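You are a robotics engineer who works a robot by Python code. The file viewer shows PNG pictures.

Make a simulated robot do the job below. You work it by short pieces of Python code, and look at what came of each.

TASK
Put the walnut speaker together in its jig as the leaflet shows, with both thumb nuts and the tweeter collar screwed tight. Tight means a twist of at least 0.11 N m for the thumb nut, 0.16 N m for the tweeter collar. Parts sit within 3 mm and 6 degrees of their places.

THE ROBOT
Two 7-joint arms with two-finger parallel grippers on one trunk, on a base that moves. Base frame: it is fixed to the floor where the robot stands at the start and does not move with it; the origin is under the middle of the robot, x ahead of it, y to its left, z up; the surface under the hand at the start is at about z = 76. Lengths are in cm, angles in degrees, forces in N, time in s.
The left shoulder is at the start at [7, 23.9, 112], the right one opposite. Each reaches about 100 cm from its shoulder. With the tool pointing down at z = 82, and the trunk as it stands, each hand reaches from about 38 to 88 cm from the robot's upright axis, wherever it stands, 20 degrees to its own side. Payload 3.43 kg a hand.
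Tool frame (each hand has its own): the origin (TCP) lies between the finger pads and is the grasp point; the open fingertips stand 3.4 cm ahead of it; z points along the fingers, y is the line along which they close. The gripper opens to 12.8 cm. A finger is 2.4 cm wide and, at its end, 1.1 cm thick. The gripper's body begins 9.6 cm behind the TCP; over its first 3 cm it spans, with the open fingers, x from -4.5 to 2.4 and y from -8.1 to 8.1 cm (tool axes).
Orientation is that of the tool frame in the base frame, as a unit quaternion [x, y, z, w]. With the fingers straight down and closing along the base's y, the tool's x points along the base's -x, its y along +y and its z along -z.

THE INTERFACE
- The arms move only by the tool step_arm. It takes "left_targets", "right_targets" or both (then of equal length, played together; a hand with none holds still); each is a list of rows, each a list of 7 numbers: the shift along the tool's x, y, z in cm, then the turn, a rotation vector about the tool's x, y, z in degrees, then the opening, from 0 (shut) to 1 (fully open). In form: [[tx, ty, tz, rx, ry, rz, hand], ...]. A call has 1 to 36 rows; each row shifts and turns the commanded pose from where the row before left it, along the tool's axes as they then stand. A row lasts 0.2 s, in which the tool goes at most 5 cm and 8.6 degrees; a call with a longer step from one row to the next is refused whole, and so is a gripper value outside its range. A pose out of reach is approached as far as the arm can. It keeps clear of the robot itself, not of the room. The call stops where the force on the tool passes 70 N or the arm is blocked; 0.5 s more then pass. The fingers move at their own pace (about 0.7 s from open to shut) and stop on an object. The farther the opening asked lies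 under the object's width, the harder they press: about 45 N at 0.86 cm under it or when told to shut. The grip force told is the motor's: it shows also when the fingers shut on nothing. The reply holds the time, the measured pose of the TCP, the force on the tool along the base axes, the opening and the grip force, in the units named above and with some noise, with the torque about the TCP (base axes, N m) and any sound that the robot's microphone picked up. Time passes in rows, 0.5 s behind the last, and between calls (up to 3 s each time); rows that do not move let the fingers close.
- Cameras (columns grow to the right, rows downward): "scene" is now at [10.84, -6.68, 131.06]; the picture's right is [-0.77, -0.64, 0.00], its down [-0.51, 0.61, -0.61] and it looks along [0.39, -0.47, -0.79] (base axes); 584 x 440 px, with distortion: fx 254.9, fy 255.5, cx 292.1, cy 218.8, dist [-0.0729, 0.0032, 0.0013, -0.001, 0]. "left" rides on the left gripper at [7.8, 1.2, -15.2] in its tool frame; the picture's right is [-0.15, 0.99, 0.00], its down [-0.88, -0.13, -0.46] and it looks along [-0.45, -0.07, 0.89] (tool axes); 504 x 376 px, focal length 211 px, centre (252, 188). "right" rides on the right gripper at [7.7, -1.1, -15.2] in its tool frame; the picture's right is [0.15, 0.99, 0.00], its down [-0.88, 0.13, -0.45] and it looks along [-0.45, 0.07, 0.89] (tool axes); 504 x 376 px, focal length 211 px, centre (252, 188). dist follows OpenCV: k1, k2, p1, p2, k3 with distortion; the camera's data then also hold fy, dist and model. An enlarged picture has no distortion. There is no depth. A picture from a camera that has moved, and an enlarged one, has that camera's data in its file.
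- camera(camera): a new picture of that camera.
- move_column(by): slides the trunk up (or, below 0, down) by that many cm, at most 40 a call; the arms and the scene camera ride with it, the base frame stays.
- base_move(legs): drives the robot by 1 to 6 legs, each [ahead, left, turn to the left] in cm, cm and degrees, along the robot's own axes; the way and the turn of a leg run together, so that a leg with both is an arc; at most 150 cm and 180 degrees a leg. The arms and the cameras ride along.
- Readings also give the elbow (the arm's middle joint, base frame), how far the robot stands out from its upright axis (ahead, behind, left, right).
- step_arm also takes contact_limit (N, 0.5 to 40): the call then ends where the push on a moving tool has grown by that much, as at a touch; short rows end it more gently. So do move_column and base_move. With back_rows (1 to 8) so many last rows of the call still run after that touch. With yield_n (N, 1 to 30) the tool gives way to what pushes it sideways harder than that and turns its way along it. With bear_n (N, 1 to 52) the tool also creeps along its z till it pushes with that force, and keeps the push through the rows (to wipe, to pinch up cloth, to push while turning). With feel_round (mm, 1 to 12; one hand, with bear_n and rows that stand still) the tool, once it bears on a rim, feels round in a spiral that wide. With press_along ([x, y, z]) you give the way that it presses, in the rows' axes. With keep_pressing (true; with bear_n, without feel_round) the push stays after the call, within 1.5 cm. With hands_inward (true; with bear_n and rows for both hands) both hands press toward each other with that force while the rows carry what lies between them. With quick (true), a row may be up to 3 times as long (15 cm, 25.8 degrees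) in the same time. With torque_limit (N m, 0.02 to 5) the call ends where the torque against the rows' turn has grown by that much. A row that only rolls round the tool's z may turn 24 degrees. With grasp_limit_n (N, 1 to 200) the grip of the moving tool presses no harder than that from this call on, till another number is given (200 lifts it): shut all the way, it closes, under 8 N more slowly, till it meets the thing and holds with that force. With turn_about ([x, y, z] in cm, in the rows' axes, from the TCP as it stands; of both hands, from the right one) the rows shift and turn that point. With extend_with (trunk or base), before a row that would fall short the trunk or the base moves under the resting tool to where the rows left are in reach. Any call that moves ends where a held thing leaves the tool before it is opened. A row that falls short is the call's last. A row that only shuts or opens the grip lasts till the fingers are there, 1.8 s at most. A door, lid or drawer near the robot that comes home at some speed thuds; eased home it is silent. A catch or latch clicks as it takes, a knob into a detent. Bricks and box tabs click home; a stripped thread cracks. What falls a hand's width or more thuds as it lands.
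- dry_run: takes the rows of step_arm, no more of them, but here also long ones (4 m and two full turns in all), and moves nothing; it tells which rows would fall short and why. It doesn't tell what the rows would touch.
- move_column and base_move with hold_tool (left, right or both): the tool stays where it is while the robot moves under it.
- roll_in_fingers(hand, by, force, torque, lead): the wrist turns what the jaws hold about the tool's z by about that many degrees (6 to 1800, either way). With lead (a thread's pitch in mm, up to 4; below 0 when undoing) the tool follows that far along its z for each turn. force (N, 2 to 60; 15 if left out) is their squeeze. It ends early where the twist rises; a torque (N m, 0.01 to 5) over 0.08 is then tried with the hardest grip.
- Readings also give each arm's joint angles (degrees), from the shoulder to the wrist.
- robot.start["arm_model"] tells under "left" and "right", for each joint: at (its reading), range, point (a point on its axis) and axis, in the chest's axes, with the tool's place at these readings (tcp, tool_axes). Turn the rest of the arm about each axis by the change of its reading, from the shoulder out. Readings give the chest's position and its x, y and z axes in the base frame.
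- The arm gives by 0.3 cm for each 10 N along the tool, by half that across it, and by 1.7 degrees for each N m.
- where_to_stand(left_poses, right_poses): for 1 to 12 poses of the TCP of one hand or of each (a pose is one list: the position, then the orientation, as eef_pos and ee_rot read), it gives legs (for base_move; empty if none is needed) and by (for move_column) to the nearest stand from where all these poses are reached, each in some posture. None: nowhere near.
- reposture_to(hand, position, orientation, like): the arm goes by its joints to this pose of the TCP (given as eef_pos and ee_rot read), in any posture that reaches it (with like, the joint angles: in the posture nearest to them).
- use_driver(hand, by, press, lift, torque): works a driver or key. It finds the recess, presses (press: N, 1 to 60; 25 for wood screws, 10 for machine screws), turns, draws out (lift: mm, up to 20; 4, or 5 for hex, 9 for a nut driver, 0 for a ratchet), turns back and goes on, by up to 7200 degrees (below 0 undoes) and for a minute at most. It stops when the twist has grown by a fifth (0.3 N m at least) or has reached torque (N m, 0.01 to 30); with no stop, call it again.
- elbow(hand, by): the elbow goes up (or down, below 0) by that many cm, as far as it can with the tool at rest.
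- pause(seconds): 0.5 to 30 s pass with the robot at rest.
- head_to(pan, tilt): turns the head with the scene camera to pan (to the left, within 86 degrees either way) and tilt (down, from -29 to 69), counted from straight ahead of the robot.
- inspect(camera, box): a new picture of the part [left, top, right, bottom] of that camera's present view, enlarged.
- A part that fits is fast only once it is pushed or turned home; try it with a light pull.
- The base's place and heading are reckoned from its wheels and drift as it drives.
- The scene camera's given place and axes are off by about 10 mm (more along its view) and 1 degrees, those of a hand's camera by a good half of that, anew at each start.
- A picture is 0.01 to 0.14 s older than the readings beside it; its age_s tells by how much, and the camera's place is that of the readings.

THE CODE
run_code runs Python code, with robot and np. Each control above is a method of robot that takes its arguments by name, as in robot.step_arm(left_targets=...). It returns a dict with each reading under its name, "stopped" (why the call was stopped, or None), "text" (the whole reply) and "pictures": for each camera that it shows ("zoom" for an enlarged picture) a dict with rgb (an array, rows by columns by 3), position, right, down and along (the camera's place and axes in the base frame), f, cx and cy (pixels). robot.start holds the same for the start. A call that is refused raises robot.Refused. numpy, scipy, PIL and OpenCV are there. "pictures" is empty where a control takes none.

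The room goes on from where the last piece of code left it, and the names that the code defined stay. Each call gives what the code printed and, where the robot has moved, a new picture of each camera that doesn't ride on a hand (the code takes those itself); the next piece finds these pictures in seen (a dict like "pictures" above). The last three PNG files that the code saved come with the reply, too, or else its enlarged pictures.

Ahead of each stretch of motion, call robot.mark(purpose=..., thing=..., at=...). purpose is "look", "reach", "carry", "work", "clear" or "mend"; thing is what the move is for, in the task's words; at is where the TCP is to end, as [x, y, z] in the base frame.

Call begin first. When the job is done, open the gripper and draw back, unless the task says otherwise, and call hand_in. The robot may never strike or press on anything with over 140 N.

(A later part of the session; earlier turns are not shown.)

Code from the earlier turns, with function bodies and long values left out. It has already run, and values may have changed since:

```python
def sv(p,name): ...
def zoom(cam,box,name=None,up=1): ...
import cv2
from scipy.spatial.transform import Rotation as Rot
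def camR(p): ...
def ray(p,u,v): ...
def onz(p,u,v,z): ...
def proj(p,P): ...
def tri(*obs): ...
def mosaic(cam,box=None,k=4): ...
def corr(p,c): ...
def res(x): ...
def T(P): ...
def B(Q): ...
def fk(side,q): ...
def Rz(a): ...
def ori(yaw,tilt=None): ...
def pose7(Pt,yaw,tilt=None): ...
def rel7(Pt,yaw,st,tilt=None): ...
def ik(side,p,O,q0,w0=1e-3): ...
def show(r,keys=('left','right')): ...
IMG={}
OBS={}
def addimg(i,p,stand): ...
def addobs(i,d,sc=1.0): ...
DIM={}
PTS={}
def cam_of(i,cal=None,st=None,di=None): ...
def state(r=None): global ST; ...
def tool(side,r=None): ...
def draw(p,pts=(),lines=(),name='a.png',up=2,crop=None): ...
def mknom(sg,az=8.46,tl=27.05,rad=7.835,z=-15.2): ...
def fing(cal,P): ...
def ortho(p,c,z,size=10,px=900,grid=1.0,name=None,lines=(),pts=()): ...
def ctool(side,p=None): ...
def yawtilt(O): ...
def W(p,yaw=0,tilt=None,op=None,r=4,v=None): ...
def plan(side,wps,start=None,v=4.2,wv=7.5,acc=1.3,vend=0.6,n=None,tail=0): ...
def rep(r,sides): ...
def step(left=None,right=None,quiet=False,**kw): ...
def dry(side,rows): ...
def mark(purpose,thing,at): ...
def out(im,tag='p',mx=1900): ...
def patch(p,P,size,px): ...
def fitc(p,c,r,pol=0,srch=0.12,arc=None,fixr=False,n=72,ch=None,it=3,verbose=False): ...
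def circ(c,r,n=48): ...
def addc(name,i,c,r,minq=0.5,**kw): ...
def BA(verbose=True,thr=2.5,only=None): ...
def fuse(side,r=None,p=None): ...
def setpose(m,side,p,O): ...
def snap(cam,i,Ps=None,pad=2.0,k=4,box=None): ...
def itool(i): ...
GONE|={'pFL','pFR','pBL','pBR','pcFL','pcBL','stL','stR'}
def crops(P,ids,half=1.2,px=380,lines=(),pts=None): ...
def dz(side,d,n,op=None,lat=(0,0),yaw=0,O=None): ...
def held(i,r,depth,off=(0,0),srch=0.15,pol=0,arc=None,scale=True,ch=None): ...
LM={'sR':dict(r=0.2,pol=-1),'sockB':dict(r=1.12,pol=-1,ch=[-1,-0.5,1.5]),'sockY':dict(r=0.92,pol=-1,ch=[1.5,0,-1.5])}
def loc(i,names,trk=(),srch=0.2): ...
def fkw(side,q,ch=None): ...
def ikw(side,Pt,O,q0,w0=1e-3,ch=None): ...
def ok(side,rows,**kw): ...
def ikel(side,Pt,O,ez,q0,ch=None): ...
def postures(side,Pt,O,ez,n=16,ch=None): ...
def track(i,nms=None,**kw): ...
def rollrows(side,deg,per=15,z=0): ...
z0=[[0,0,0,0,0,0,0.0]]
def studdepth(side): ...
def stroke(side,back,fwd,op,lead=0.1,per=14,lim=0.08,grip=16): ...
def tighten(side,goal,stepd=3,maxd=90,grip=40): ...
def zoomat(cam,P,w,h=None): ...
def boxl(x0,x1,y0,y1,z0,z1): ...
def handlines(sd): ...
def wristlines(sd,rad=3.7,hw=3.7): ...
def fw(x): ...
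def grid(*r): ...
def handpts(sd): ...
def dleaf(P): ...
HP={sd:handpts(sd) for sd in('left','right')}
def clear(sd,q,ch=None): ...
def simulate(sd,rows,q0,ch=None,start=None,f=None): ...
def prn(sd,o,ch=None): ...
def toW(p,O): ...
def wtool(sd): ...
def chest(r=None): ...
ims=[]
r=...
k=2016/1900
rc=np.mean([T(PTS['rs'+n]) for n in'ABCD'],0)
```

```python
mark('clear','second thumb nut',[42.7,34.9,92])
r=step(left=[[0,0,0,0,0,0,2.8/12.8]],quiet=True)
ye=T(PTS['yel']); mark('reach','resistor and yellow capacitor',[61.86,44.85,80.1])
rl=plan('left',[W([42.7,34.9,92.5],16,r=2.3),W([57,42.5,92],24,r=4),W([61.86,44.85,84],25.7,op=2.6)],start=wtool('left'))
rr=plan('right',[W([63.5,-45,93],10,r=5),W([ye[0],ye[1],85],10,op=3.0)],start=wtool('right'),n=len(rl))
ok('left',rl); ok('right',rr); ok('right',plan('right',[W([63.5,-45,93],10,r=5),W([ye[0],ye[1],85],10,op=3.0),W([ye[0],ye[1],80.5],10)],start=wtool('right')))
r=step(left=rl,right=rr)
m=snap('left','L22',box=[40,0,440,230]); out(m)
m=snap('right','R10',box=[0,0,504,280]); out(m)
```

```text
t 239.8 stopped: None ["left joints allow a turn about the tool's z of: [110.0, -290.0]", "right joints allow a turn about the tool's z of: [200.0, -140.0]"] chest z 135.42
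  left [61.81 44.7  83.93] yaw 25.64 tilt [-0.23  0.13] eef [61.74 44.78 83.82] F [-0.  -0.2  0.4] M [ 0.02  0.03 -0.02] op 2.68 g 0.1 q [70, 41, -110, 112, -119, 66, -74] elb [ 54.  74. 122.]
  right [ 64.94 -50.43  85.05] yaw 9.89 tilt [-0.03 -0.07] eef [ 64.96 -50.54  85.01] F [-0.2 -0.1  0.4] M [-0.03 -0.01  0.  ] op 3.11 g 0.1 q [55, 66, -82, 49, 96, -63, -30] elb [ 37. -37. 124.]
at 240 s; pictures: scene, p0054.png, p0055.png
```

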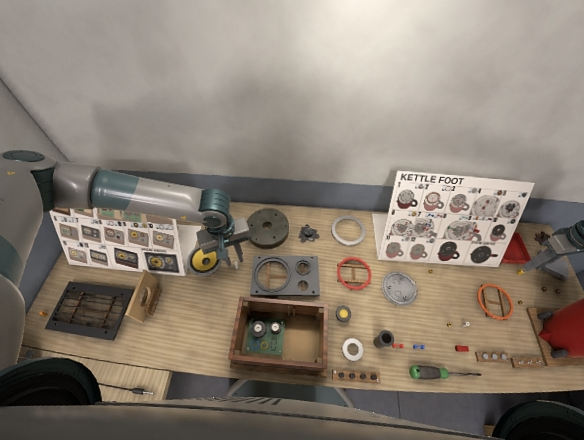

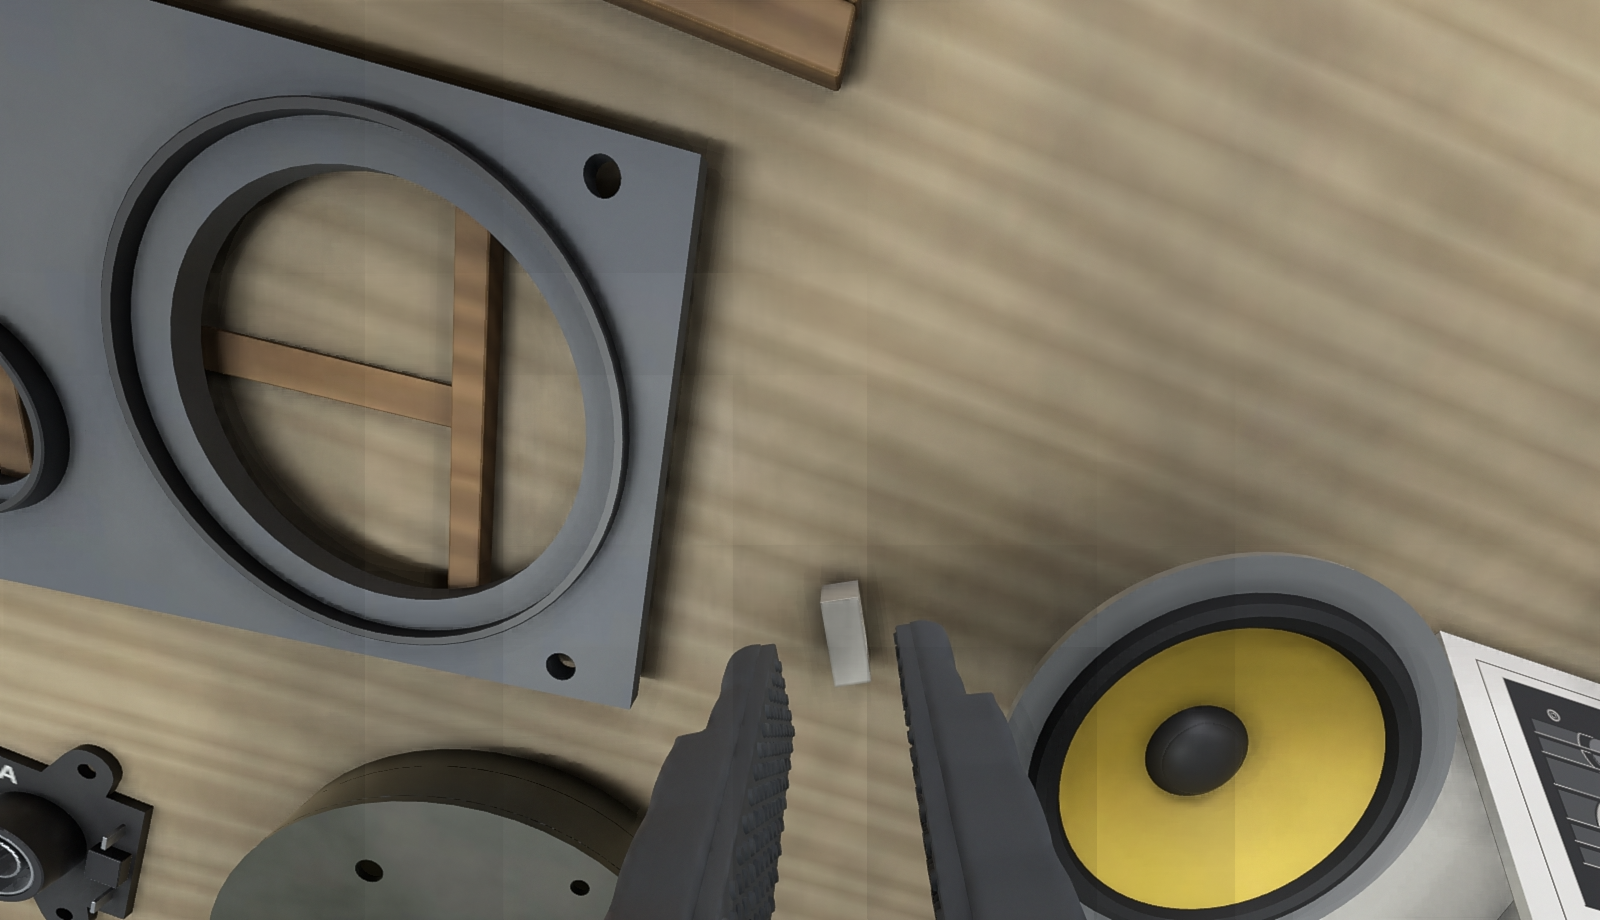

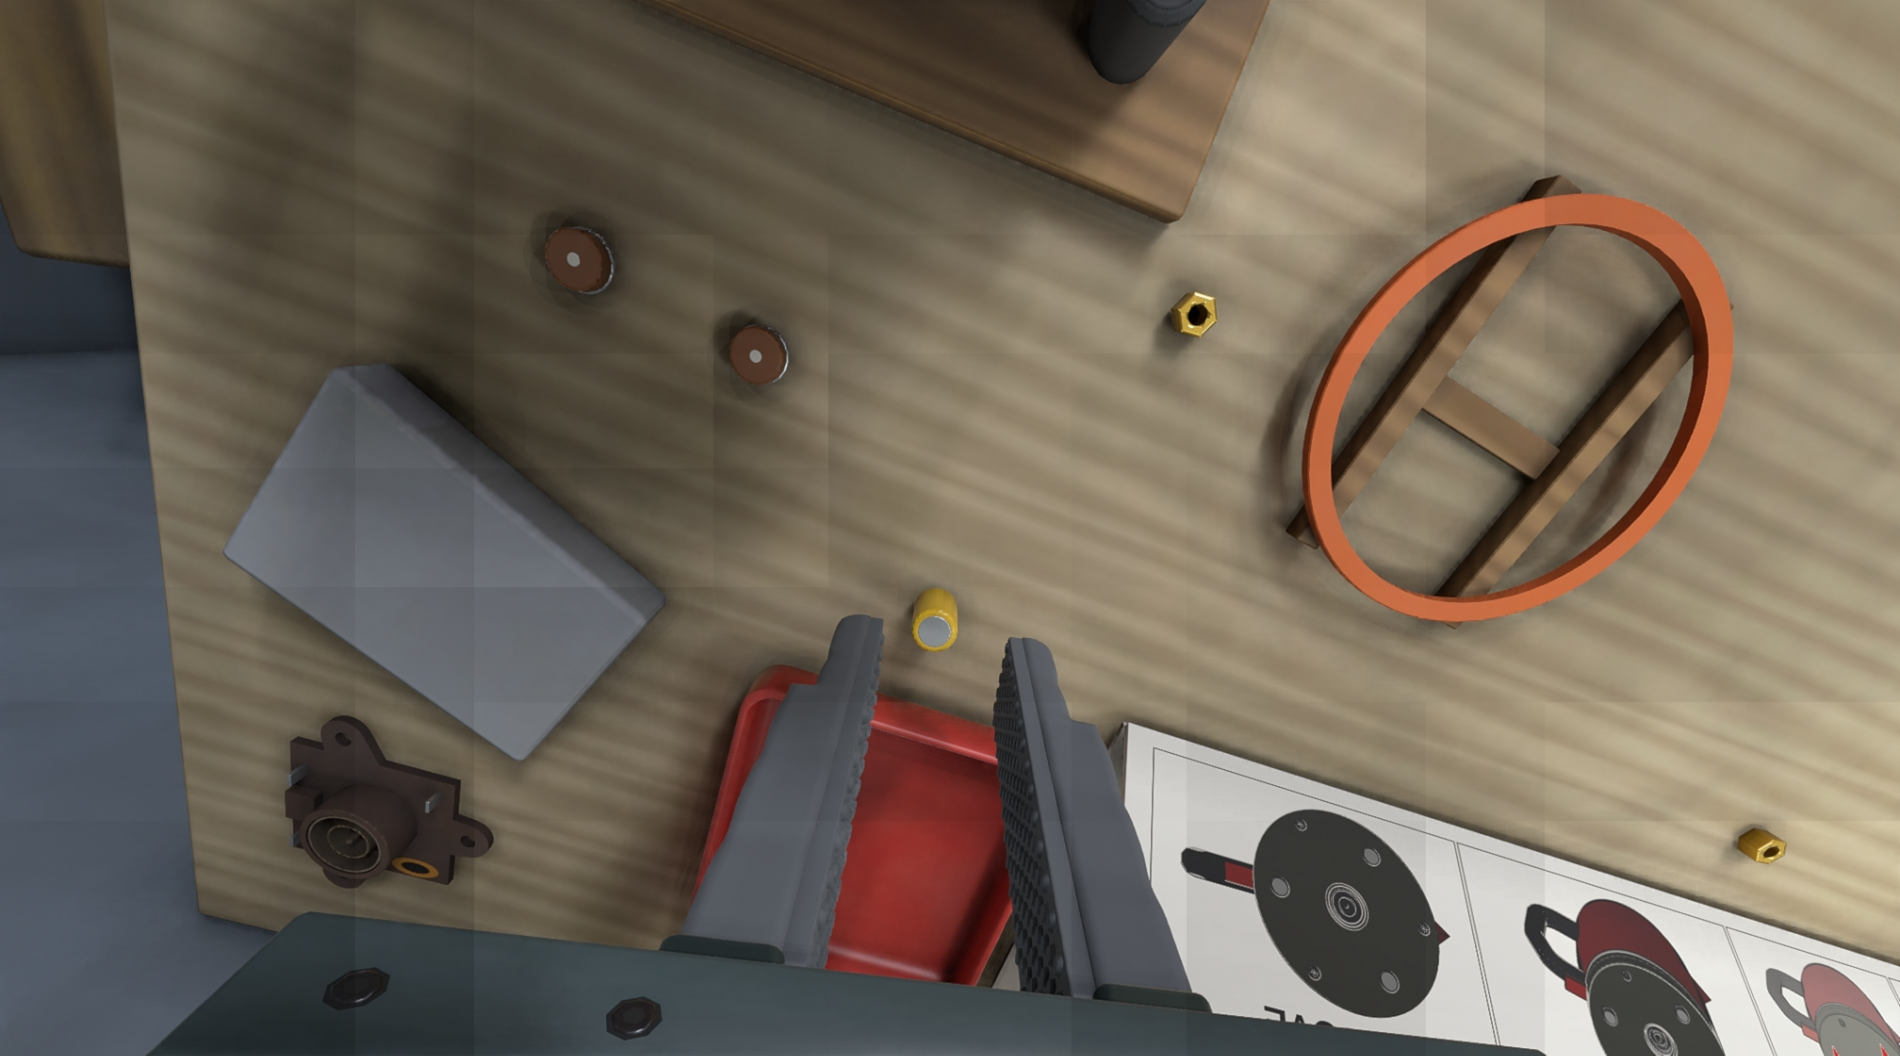

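```python
print(track('L22',['bhFL','bhBL','k1','k4','bBL'])); addobs('L22',dict(leafR=(1441,631),rsA=(821,600),rsB=(859,596),rsC=(870,681),rsD=(835,686)))
addobs('R10',dict(br1=(755,356),br2=(573,259),kleafR=(1127,723),padA=(521,758)),k); addobs('R9',dict(kleafR=(454,626),br1=(97,370)),k)
BA(verbose=False)
for i in('R10','R9','R1'): addc('yel',i,T(PTS['yel']),0.52,srch=0.2,pol=1,ch=[1,0,-1])
BA(only=['L22','R10','R9']); ye=T(PTS['yel']); print(ye,T(PTS['br1']),T(PTS['br2']),T(PTS['kleafR']),T(itool('R10')[0]),T(itool('L22')[0]))
rc=np.mean([T(PTS['rs'+n]) for n in'ABCD'],0); print(rc,np.mean([T(onz(cam_of('L22'),*OBS['rs'+n]['L22'],rc[2])) for n in'ABCD'],0))
print(fitc(cam_of('R10'),ye,0.7,pol=-1,ch=[1,0.5,-1.5],arc=(-70,70)))
out(np.hstack([crops(ye-[0,0,1],['R10'],half=2,px=700,lines=[circ(ye,0.7),circ([ye[0],ye[1],75.88],0.7)]),ortho(cam_of('L22'),rc[:2],rc[2],4,700,grid=0.5,pts=[rc])]))
```

```text
[('bhFL', 0.99, -0.08, -0.03), ('bhBL', 0.96, -0.05, -0.0), ('k1', 0.99, 0.0, -0.1)]
yel R10 [ 65.265 -50.647  78.383] 0.493 1.0
yel R9 [ 65.208 -50.44   78.383] 0.498 0.97
yel R1 [ 65.214 -50.478  78.383] 0.479 0.81
scene [ 0.207 -0.166  1.472 -0.255  0.51  -0.216] sd [0.08 0.09 0.08 0.07 0.07 0.06]
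left [ 0.063  0.091  0.093 -0.361  0.177  0.303] sd [0.03 0.03 0.05 0.05 0.05 0.05]
right [ 0.292 -0.35  -0.593  0.351 -0.071 -0.116] sd [0.03 0.03 0.05 0.06 0.05 0.05]
stands {0: array([-0.41, -0.11, -0.22]), 2: array([ 0.06, -0.04,  0.01])} rms 0.56
L22 8 [ 0.02 -0.02  0.13 -0.   -0.06  0.01] []
R10 5 [-0.   -0.01 -0.08  0.01 -0.01 -0.04] []
R9 12 [-0.05  0.02  0.04 -0.02  0.02  0.02] []
[ 65.28387403 -50.57681035  78.21629062] [ 59.6994107  -57.60848493  76.83030386] [ 58.93137068 -62.66854205  76.70078093] [ 67.02491905 -43.12011554  76.52077592] [ 64.96982293 -50.46459697  85.09711605] [61.87929284 44.78403721 83.75174772]
[61.83005049 44.84400763 77.69820261] [61.824401   44.84412252 77.69820261]
(array([ 65.28290606, -50.57940568,  78.21629062]), np.float64(0.664603299744319), 1.0)
at 240 s; pictures: p0056.png
```

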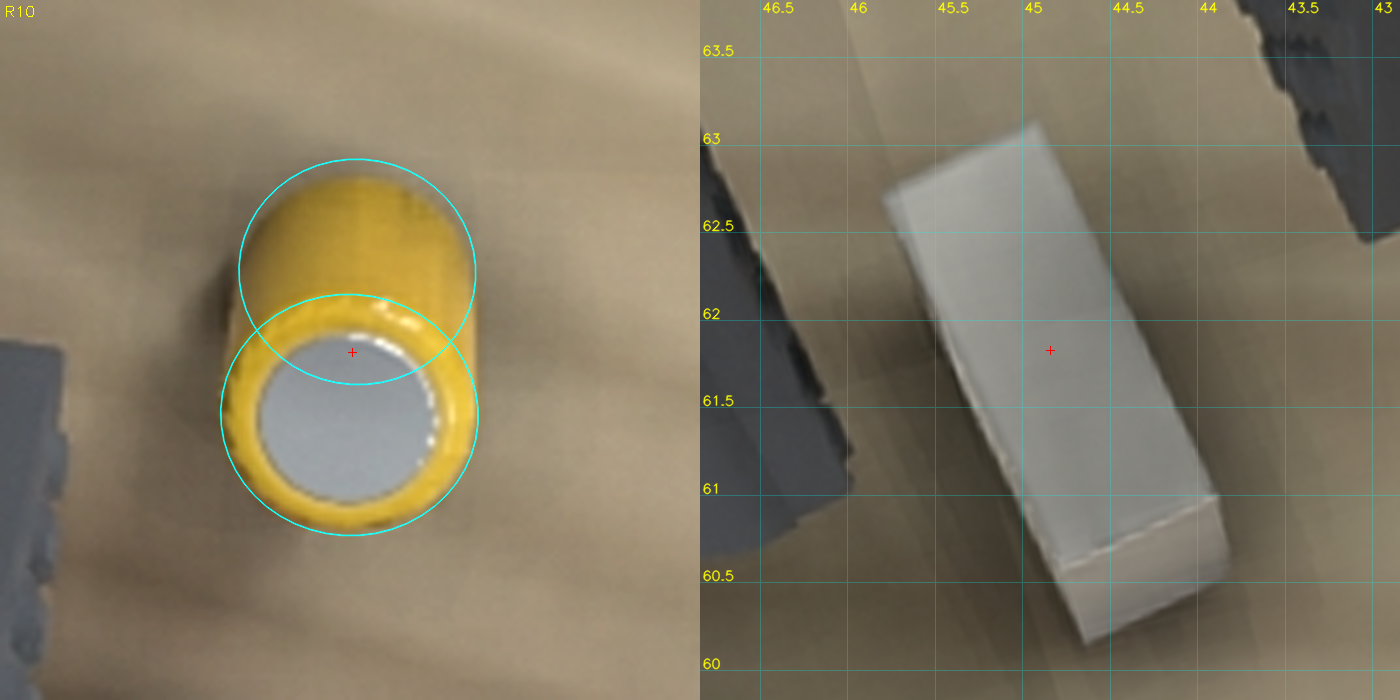

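```python
rl=plan('left',[W([rc[0],rc[1],80.12],25.6,op=2.2)],start=itool('L22'),v=2.0,vend=0.4)
rr=plan('right',[W([ye[0],ye[1],80.5],10,op=2.6)],start=itool('R10'),v=2.0,vend=0.4)
n=max(len(rl),len(rr)); rl=plan('left',[W([rc[0],rc[1],80.12],25.6,op=2.2)],start=itool('L22'),v=2.0,vend=0.4,n=n); rr=plan('right',[W([ye[0],ye[1],80.5],10,op=2.6)],start=itool('R10'),v=2.0,vend=0.4,n=n)
r=step(left=rl+z0,right=rr+z0,grasp_limit_n=35); GONE|={'yel','rsA','rsB','rsC','rsD'}
gz={'left':T(wtool('left')[0])[2],'right':T(wtool('right')[0])[2]}; print(gz)
mark('carry','resistor',[39.3,30.42,81.9])
rl=plan('left',[W([61,44.3,92],24,r=4),W([40.5,31.3,92.6],1,r=3),W([39.3,30.42,86],-0.5,v=3)],start=wtool('left'),vend=0.4)
rr=plan('right',[W([64.5,-48,93],10,r=4),W([54,-8,94],45)],start=wtool('right'),n=len(rl))
ok('left',rl); ok('right',rr)
r=step(left=rl,right=rr)
m=snap('left','L23',box=[60,0,440,230]); out(m)
```

```text
t 242.6 stopped: None ["left joints allow a turn about the tool's z of: [110.0, -300.0]", "right joints allow a turn about the tool's z of: [210.0, -130.0]"] chest z 135.44
  left [61.86 44.79 80.27] yaw 26.01 tilt [ 0.03 -0.25] eef [61.85 44.91 80.15] F [ 0.2 -0.2  0.2] M [ 0.03  0.05 -0.01] op 0.89 g 32.3 q [67, 40, -112, 108, -122, 63, -73] elb [ 54.  74. 121.]
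  right [ 65.49 -50.63  80.43] yaw 9.84 tilt [0.13 0.24] eef [ 65.28 -50.82  80.55] F [ 0.4  0.8 -0.3] M [0.   0.04 0.  ] op 1.25 g 32.5 q [52, 59, -80, 36, 98, -61, -37] elb [ 40. -34. 120.]
{'left': np.float64(80.21231669412647), 'right': np.float64(80.49246995995934)}
t 247.1 stopped: None ["left joints allow a turn about the tool's z of: [150.0, -260.0]", "right joints allow a turn about the tool's z of: [150.0, -200.0]"] chest z 135.24
  left [38.98 30.49 86.04] yaw -0.71 tilt [-0.15  0.28] eef [39.02 30.65 86.06] F [ 0.3  0.6 -0.1] M [ 0.02 -0.   -0.02] op 0.89 g 32.1 q [61, 17, -119, 136, -136, 87, -52] elb [ 58.  58. 114.]
  right [53.54 -7.8  94.  ] yaw 45.12 tilt [-0.04 -0.36] eef [53.53 -7.87 93.91] F [-0.1 -0.2  0. ] M [-0.    0.01 -0.02] op 1.25 g 32.8 q [60, 66, -88, 133, 63, -80, 23] elb [ 38. -37. 125.]
at 247 s; pictures: scene, p0057.png
```

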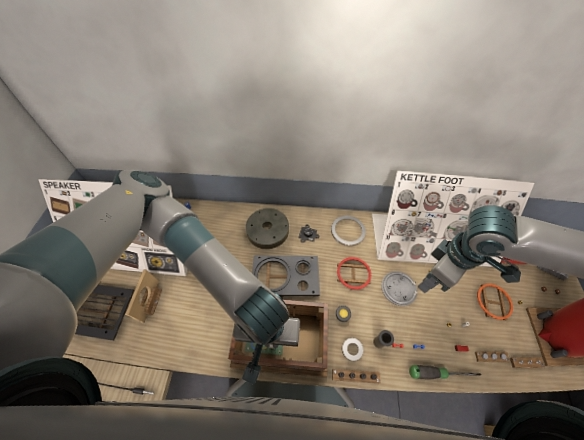

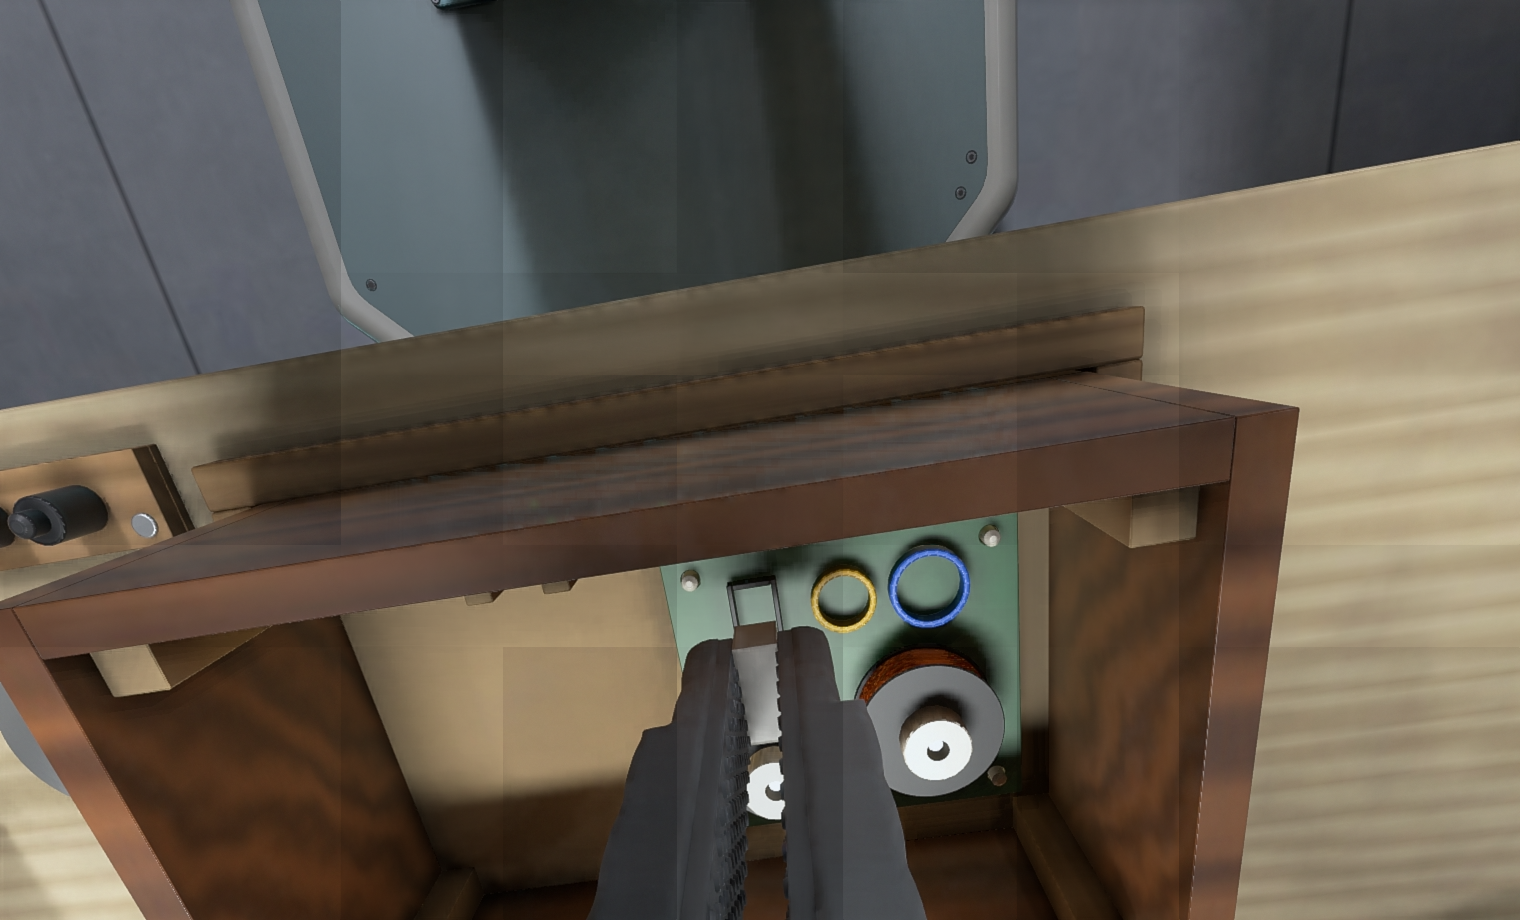

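```python
addobs('L23',dict(cFL=(1299,408),ciFL=(1231,481),ciFR=(45,660)))
p=loc('L23',['sockY','sockB'],trk=['ps1'],srch=0.18); c=cam_of('L23')
def rect(c,a,b,yaw): M=Rz(yaw); return np.array(c)+np.array([[a,b,0],[a,-b,0],[-a,-b,0],[-a,b,0],[a,b,0]])@M.T
yw=yawtilt(itool('L23')[1])[0]
mz=snap('left',None,box=[210,130,294,193],k=6); cz=dict(mz,**{kk:c[kk] for kk in('position','right','down','along')})
out(np.hstack([ortho(cz,p[:2],p[2]-2.51,4,600,grid=0.5,lines=[rect(p,1.2,0.5,yw)]),ortho(cz,p[:2],p[2]-4.35,4,600,grid=0.5,lines=[rect(p,1.2,0.5,yw)]),ortho(cz,(39.3,30.42),78.35,4,600,grid=0.5,lines=[rect([39.3,30.42,0],1.385,0.695,-0.5)])])); print(p,yw)
```

```text
sockY L23 [38.807 32.937 78.38 ] 0.911 1.0
sockB L23 [38.848 35.326 78.39 ] 1.114 1.0
[]
L23 tool [39.053 30.581 86.051] -0.53 [-0.11  0.24  0.  ] DIM [-0.02 -0.01 -0.01 -0.03  0.06 -0.18]
[39.05262533 30.58146649 86.05140884] -0.5324603928509524
at 247 s; pictures: p0058.png
```

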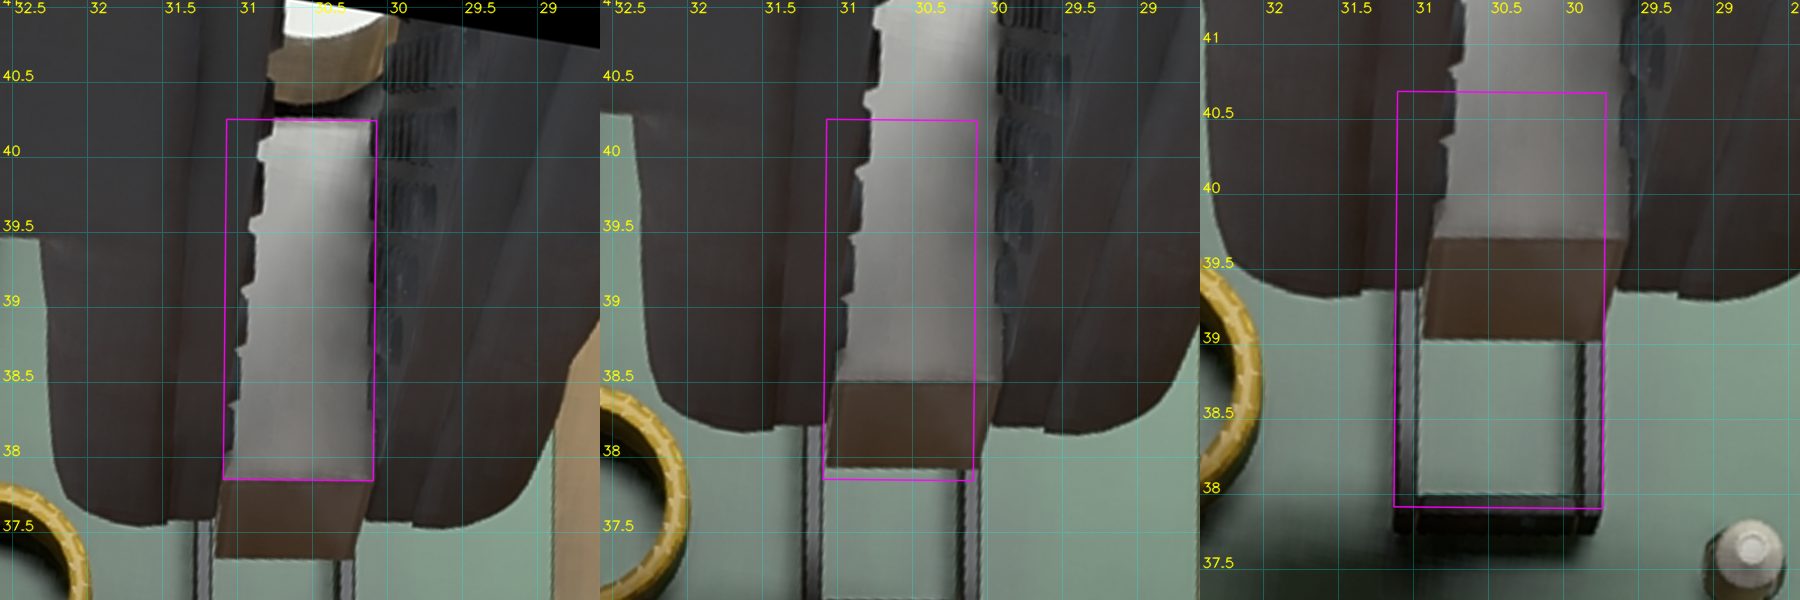

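```python
r=step(left=dz('left',p[2]-83.0,4,lat=(39.3-p[0],30.43-p[1]),O=itool('L23')[1]))
m=snap('left','L24',box=[60,0,440,230]); p=loc('L24',['sockY','sockB'],trk=['cFL','ciFL'],srch=0.18); c=cam_of('L24'); yw=yawtilt(itool('L24')[1])[0]
mz=snap('left',None,box=[210,130,294,193],k=6); cz=dict(mz,**{kk:c[kk] for kk in('position','right','down','along')})
out(np.hstack([ortho(cz,p[:2],p[2]-4.15,4,700,grid=0.5,lines=[rect(p,1.2,0.5,yw)]),ortho(cz,(39.3,30.42),78.35,4,700,grid=0.5,lines=[rect([39.3,30.42,0],1.385,0.695,-0.5)])])); print(p,yw)
```

```text
t 248.4 stopped: None ["left joints allow a turn about the tool's z of: [140.0, -270.0]"] chest z 135.24
  left [39.3 30.3 83.1] yaw -0.61 tilt [-0.11  0.24] eef [39.33 30.48 83.17] F [-0.6  0.5 -0.4] M [ 0.01  0.02 -0.01] op 0.89 g 32.0 q [59, 18, -121, 132, -138, 84, -54] elb [ 57.  59. 113.]
sockY L24 [38.837 32.912 78.373] 0.913 0.88
sockB L24 [38.869 35.313 78.377] 1.121 0.99
[('ciFL', 0.96, 0.06, -0.0)]
L24 tool [39.361 30.411 83.066] -0.66 [-0.05  0.26  0.  ] DIM [-0.   -0.04  0.06  0.01  0.01 -0.  ]
[39.36146698 30.41081111 83.06580656] -0.662116108789313
at 248 s; pictures: scene, p0059.png
```

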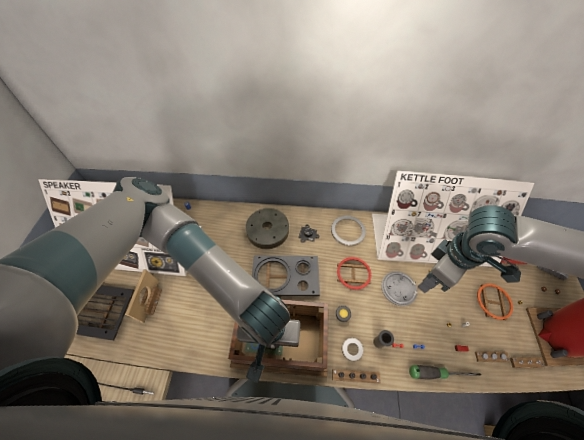

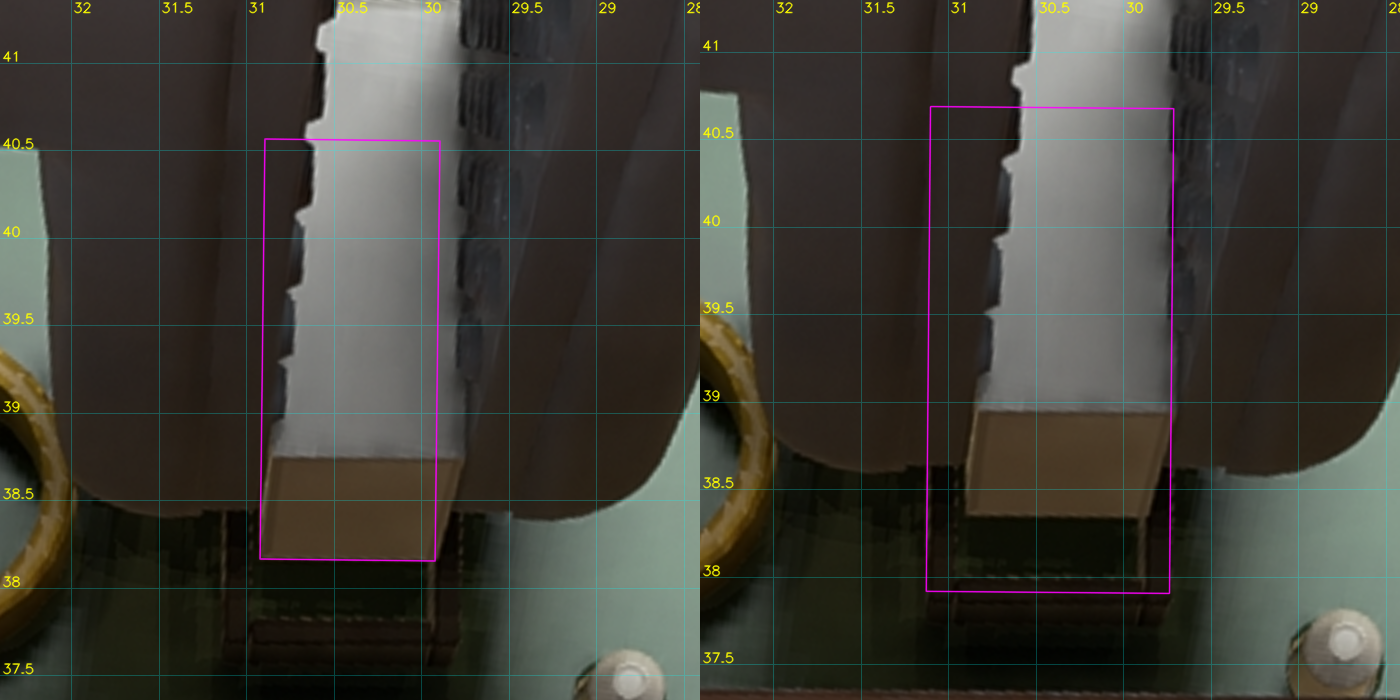

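```python
r=step(left=dz('left',0.3,2,lat=(-0.08,0.01))+dz('left',1.5,8),contact_limit=12)
mz=snap('left',None,box=[210,130,294,193],k=6); out(cv2.resize(mz['rgb'],None,fx=1.5,fy=1.5,interpolation=cv2.INTER_CUBIC))
```

```text
t 250.9 stopped: stopped in row 10 (left hand): the force on the tool changed by as much as was asked; the commanded pose now lies on the row's line, as far along as the tool got ["left joints allow a turn about the tool's z of: [140.0, -280.0]", 'heard: snap', "stopped in row 10 (left hand): the force on the tool changed by as much as was asked; the commanded pose now lies on the row's line, as far along as the tool got"] chest z 135.23
  left [39.29 30.35 82.08] yaw -0.56 tilt [-0.05  0.01] eef [39.25 30.46 81.98] F [0.8 0.6 1.9] M [-0.03 -0.03 -0.02] op 0.89 g 31.9 q [59, 18, -121, 130, -140, 83, -55] elb [ 57.  58. 112.]
at 251 s; pictures: scene, p0060.png
```

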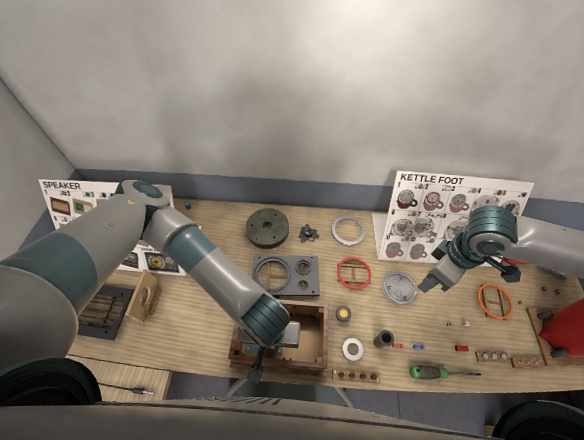

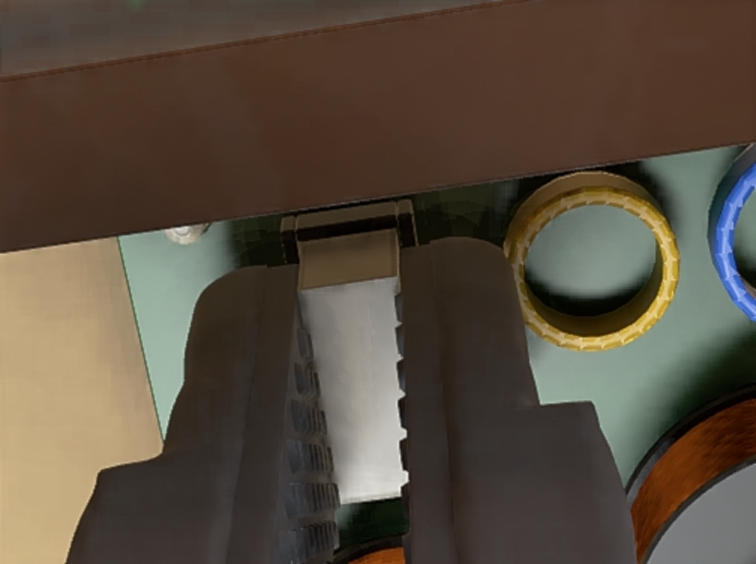

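```python
WALL=88.5; bl=T(PTS['blue']); best=[]
def handclear(Pt,O):
    H=T(HP['left']@O.T+B(Pt)); w=T(B(Pt)-O[:,2]*23.6); return dleaf(H).min(),WALL-H[:,0].max(),WALL-w[0]-4.6
def bluepose(yaw,lean,off,up=0):
    O=ori(yaw)@Rot.from_euler('y',-lean,degrees=True).as_matrix()
    tip=bl-[0,0,0.85]; return T(B(tip)-O@np.array([-off,0,3.4]))+[0,0,up],O
for yaw in(-15,-8,0,8,15):
    for lean in(0,2,4,6,8):
        for off in(0,0.3,0.6):
            P,O=bluepose(yaw,lean,off); a=handclear(P,O); b=handclear(P+[0,0,1.3],O); best.append((round(min(min(a),min(b)),2),yaw,lean,off,P.round(2).tolist(),np.round(a,1).tolist(),np.round(b,1).tolist(),T(O[:,2]).round(2).tolist()))
for b in sorted(best,reverse=True)[:12]: print(b)
```

```text
(np.float64(0.95), -15, 6, 0.3, [83.55, 68.13, 81.21], [1.6, 1.0, 2.7], [1.0, 1.0, 2.7], [0.1, -0.03, -0.99])
(np.float64(0.88), 0, 2, 0.6, [83.46, 67.96, 81.23], [1.7, 0.9, 1.3], [1.0, 0.9, 1.3], [0.03, 0.0, -1.0])
(np.float64(0.83), -8, 6, 0, [83.82, 68.01, 81.24], [1.5, 0.9, 2.5], [0.8, 0.9, 2.5], [0.1, -0.01, -0.99])
(np.float64(0.81), -15, 8, 0, [83.72, 68.08, 81.22], [1.5, 1.1, 3.4], [0.8, 1.1, 3.4], [0.13, -0.04, -0.99])
(np.float64(0.79), -8, 4, 0.6, [83.35, 68.07, 81.21], [1.4, 1.0, 2.2], [0.8, 1.0, 2.2], [0.07, -0.01, -1.0])
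(np.float64(0.79), -15, 4, 0.6, [83.37, 68.17, 81.21], [1.8, 0.8, 2.1], [1.2, 0.8, 2.1], [0.07, -0.02, -1.0])
(np.float64(0.77), 0, 4, 0.3, [83.64, 67.96, 81.23], [1.4, 1.0, 1.9], [0.8, 1.0, 1.9], [0.07, 0.0, -1.0])
(np.float64(0.76), -15, 6, 0.6, [83.26, 68.2, 81.17], [1.4, 1.2, 3.0], [0.8, 1.2, 3.0], [0.1, -0.03, -0.99])
(np.float64(0.74), 0, 4, 0, [83.94, 67.96, 81.25], [1.7, 0.7, 1.6], [1.0, 0.7, 1.6], [0.07, 0.0, -1.0])
(np.float64(0.72), -8, 4, 0.3, [83.65, 68.03, 81.23], [1.7, 0.7, 1.9], [1.0, 0.7, 1.9], [0.07, -0.01, -1.0])
(np.float64(0.7), 8, 4, 0.3, [83.65, 67.88, 81.23], [1.4, 0.7, 1.9], [0.7, 0.7, 1.9], [0.07, 0.01, -1.0])
(np.float64(0.67), -15, 6, 0, [83.83, 68.05, 81.24], [1.9, 0.7, 2.4], [1.2, 0.7, 2.4], [0.1, -0.03, -0.99])
at 251 s; pictures: none, as the robot has not moved
```

```python
PB,OB=bluepose(-3,3,0.5); print(PB,handclear(PB,OB),handclear(PB+[0,0,1.3],OB))
mark('clear','resistor',[39.3,30.4,92])
r=step(left=[[0,0,0,0,0,0,1.6/12.8]],quiet=True)
sY=T(PTS['sockY']); mark('carry','yellow capacitor',[sY[0],sY[1],82.3])
rl=plan('left',[W([39.3,30.5,92.5],-0.5,r=2.3),W([62,44,93],-2,r=10),W([80,50,87],OB,r=4),W([82.3,51.5,84],OB,op=3.3)],start=wtool('left'))
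rr=plan('right',[W([48,14,94],60,r=10),W([sY[0]+0.5,sY[1]-1,93.3],74,r=3),W([sY[0],sY[1],86],74,v=3)],start=wtool('right'),vend=0.4)
rr=[[0,0,0,0,0,0,0.0]]*5+rr; print(len(rl),len(rr))
ok('left',rl); ok('right',rr)
r=step(left=rl,right=rr)
m=snap('right','R11',box=[60,0,440,230]); out(m)
```

```text
[83.50055295 67.99193389 81.22508841] (np.float64(1.5732737608907774), np.float64(0.8826695201013308), np.float64(1.6328829181608828)) (np.float64(0.9188960110806522), np.float64(0.8826695201013308), np.float64(1.6328829181608828))
17 20
Traceback (most recent call last):
  File "code84", line 8, in <module>
    ok('left',rl); ok('right',rr)
                   ~~^^^^^^^^^^^^
  File "code44", line 18, in ok
    if not t.startswith('every row is in reach'): raise RuntimeError(t)
                                                  ^^^^^^^^^^^^^^^^^^^^^
RuntimeError: right hand would fall short: row 14, 15, 16, 17, 18, 19, 20 (row 14: the arm would meet the other arm; short by 2.4 cm and 2.0 degrees; the last pose is in reach with the trunk moved by -30.0 cm; with extend_with the robot looks for a place from which the rows are in reach)
at 251 s; pictures: scene
```

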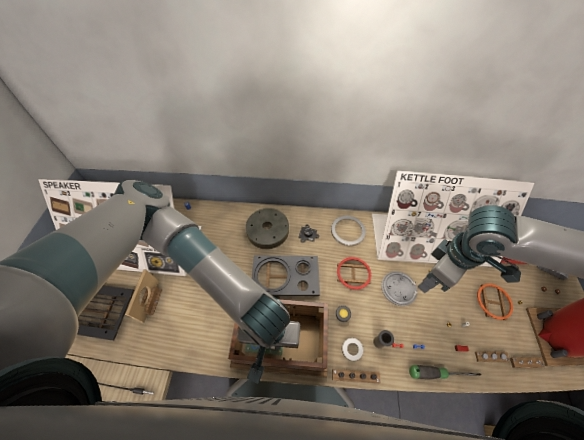

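```python
def ok2(left,right):
    n=max(len(left),len(right)); left=left+[[0]*6+[left[-1][6]]]*(n-len(left)); right=right+[[0]*6+[right[-1][6]]]*(n-len(right))
    t=robot.dry_run(left_targets=left[:36],right_targets=right[:36])['text']
    if not t.startswith('every row is in reach'): raise RuntimeError(t)
ok2(rl,rr)
r=step(left=rl,right=rr)
m=snap('right','R11',box=[60,0,440,230]); out(m)
```

```text
t 256.8 stopped: None ["left joints allow a turn about the tool's z of: [30.0, -310.0]", "right joints allow a turn about the tool's z of: [140.0, -250.0]"] chest z 135.2
  left [82.22 51.23 83.97] yaw -2.95 tilt [-0.13 -3.  ] eef [82.32 51.32 84.09] F [ 0.6  0.9 -0.5] M [0.   0.02 0.02] op 3.29 g 0.0 q [76, 34, -111, 75, -98, 58, -136] elb [ 58.  70. 125.]
  right [38.86 32.9  85.92] yaw 73.92 tilt [0.07 0.1 ] eef [38.68 32.72 85.77] F [ 0.1  0.1 -0.2] M [-0.02  0.    0.01] op 1.25 g 32.7 q [54, 0, -109, 121, 50, -94, 50] elb [ 55.   3. 110.]
at 257 s; pictures: scene, p0061.png
```

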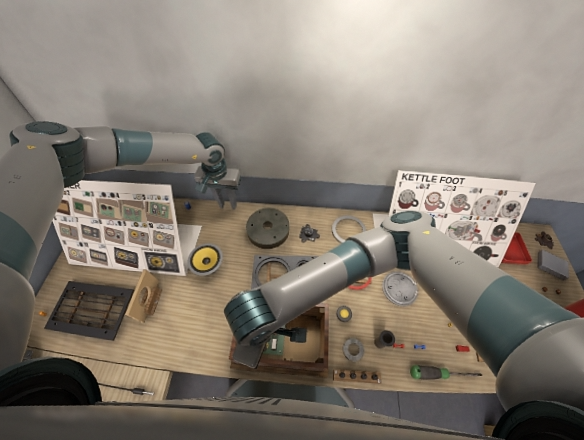

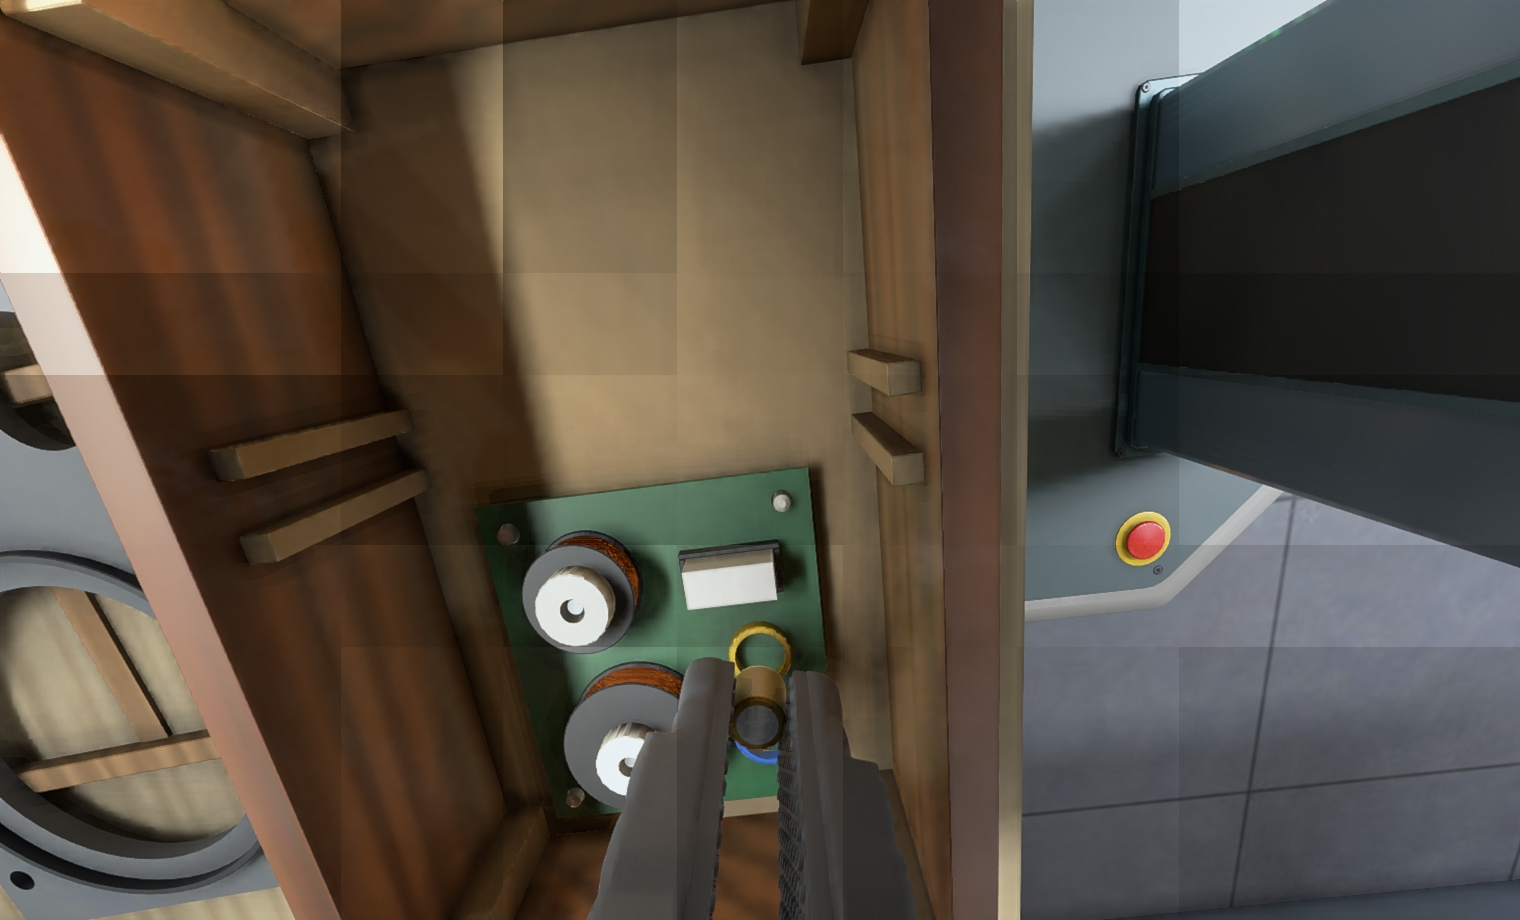

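```python
addobs('R11',dict(bdFR=(808,466),railFR=(904,377),railFL=(907,469)))
p=loc('R11',['nutR'],trk=['bhFL'],srch=0.15); c=cam_of('R11')
print(fitc(c,T(PTS['sockY']),0.92,pol=-1,ch=[1.5,0,-1.5],arc=(170,350),srch=0.08),T(PTS['sockY']))
mz=snap('right',None,box=[210,130,294,193],k=6); IMG['z']=dict(mz,**{kk:IMG['R11'][kk] for kk in('position','right','down','along')}); DIM['z']=DIM['R11']
o2,c2,r2=held('z',0.5,2.27,srch=0.25,scale=False,ch=[1,0,-1],pol=1); o3,c3,r3=held('z',0.68,4.5,srch=0.15,scale=False,arc=(195,315))
out(crops(c2-[0,0,1.5],['z'],half=2.2,px=900,lines=[circ(c2,r2),circ(c3,r3),circ(T(PTS['sockY']),0.92)])); del IMG['z'],DIM['z']
```

```text
nutR R11 [43.255 30.287 80.576] 0.311 0.83
[]
R11 tool [38.844 32.826 85.824] 74.01 [ 0.07  0.1  -0.  ] DIM [-0.02 -0.01  0.02 -0.01 -0.    0.01]
(array([38.8182596 , 32.910768  , 78.37752682]), np.float64(0.915038432361503), 0.875) [38.80135543 32.9090582  78.37752682]
held [-0.04  -0.124 -2.27 ] r 0.5 q 1.0 scaled [-0.04  -0.124 -2.27 ]
held [-0.038 -0.089 -4.5  ] r 0.678 q 0.88 scaled [-0.038 -0.089 -4.5  ]
at 257 s; pictures: p0062.png
```

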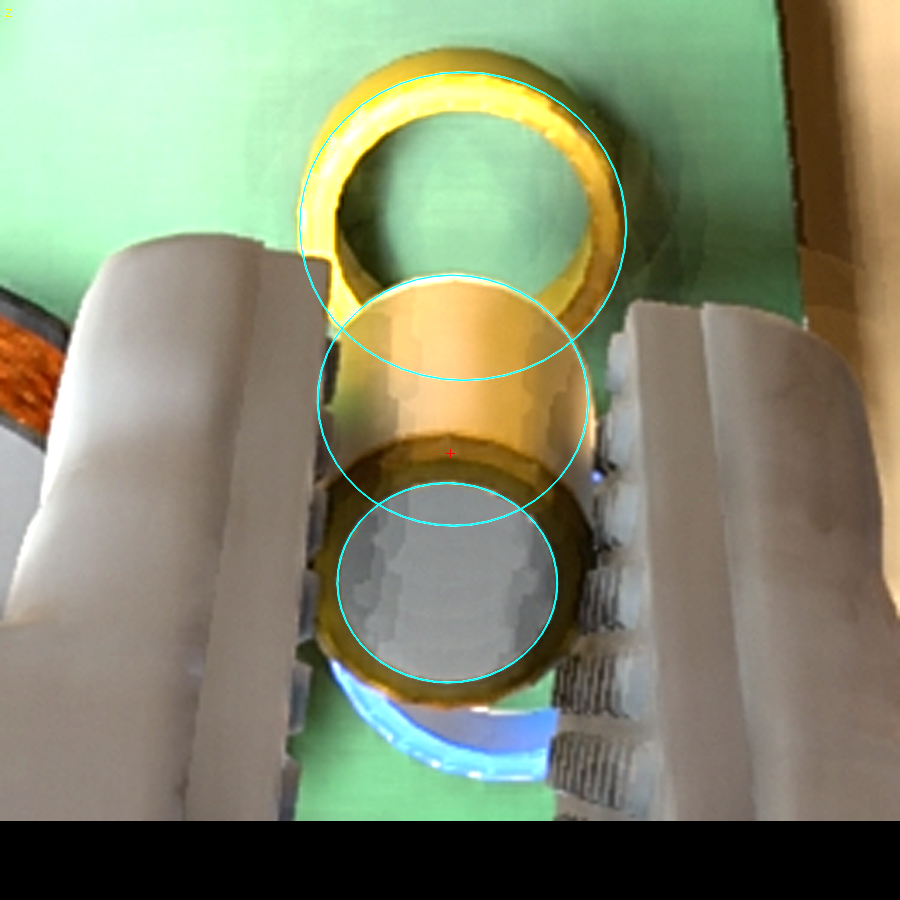

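```python
tg=np.array([38.815+0.04,32.91+0.11])
r=step(right=dz('right',p[2]-83.35,4,lat=tg-p[:2],O=itool('R11')[1]))
m=snap('right','R12',box=[60,0,440,230]); p=loc('R12',['nutR'],trk=['bdFR','railFR','railFL'],srch=0.15); d=tg-p[:2]; print(d)
if np.linalg.norm(d)<0.25:
    r=step(right=dz('right',0.25,2,lat=d)+dz('right',1.3,7),contact_limit=12)
mz=snap('right',None,box=[210,130,294,193],k=6); out(cv2.resize(mz['rgb'],None,fx=1.5,fy=1.5,interpolation=cv2.INTER_CUBIC))
```

```text
t 258.1 stopped: None ["right joints allow a turn about the tool's z of: [160.0, -250.0]"] chest z 135.72
  right [38.64 33.09 83.44] yaw 73.94 tilt [0.1  0.17] eef [38.62 32.97 83.33] F [-0.9  0.2 -0.9] M [-0.01 -0.02  0.02] op 1.25 g 33.1 q [52, 1, -111, 117, 47, -91, 49] elb [ 54.   3. 109.]
nutR R12 [43.249 30.298 80.602] 0.311 0.81
[('bdFR', 0.99, 0.0, 0.03), ('railFR', 0.87, 0.03, 0.01), ('railFL', 0.96, 0.01, 0.01)]
R12 tool [38.693 33.024 83.405] 74.01 [ 0.07  0.12 -0.  ] DIM [-0.   -0.01 -0.03 -0.   -0.02  0.01]
[ 0.1623574  -0.00407049]
t 260.7 stopped: stopped in row 9 (right hand): the force on the tool changed by as much as was asked; the commanded pose now lies on the row's line, as far along as the tool got ["right joints allow a turn about the tool's z of: [160.0, -250.0]", 'heard: snap', "stopped in row 9 (right hand): the force on the tool changed by as much as was asked; the commanded pose now lies on the row's line, as far along as the tool got"] chest z 135.7
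  right [38.83 33.08 82.52] yaw 73.83 tilt [0.17 0.11] eef [38.72 32.97 82.34] F [-0.3  1.2 -0.5] M [-0.03 -0.04  0.03] op 1.25 g 32.8 q [52, 1, -112, 116, 46, -90, 48] elb [ 54.   3. 108.]
at 261 s; pictures: scene, p0063.png
```

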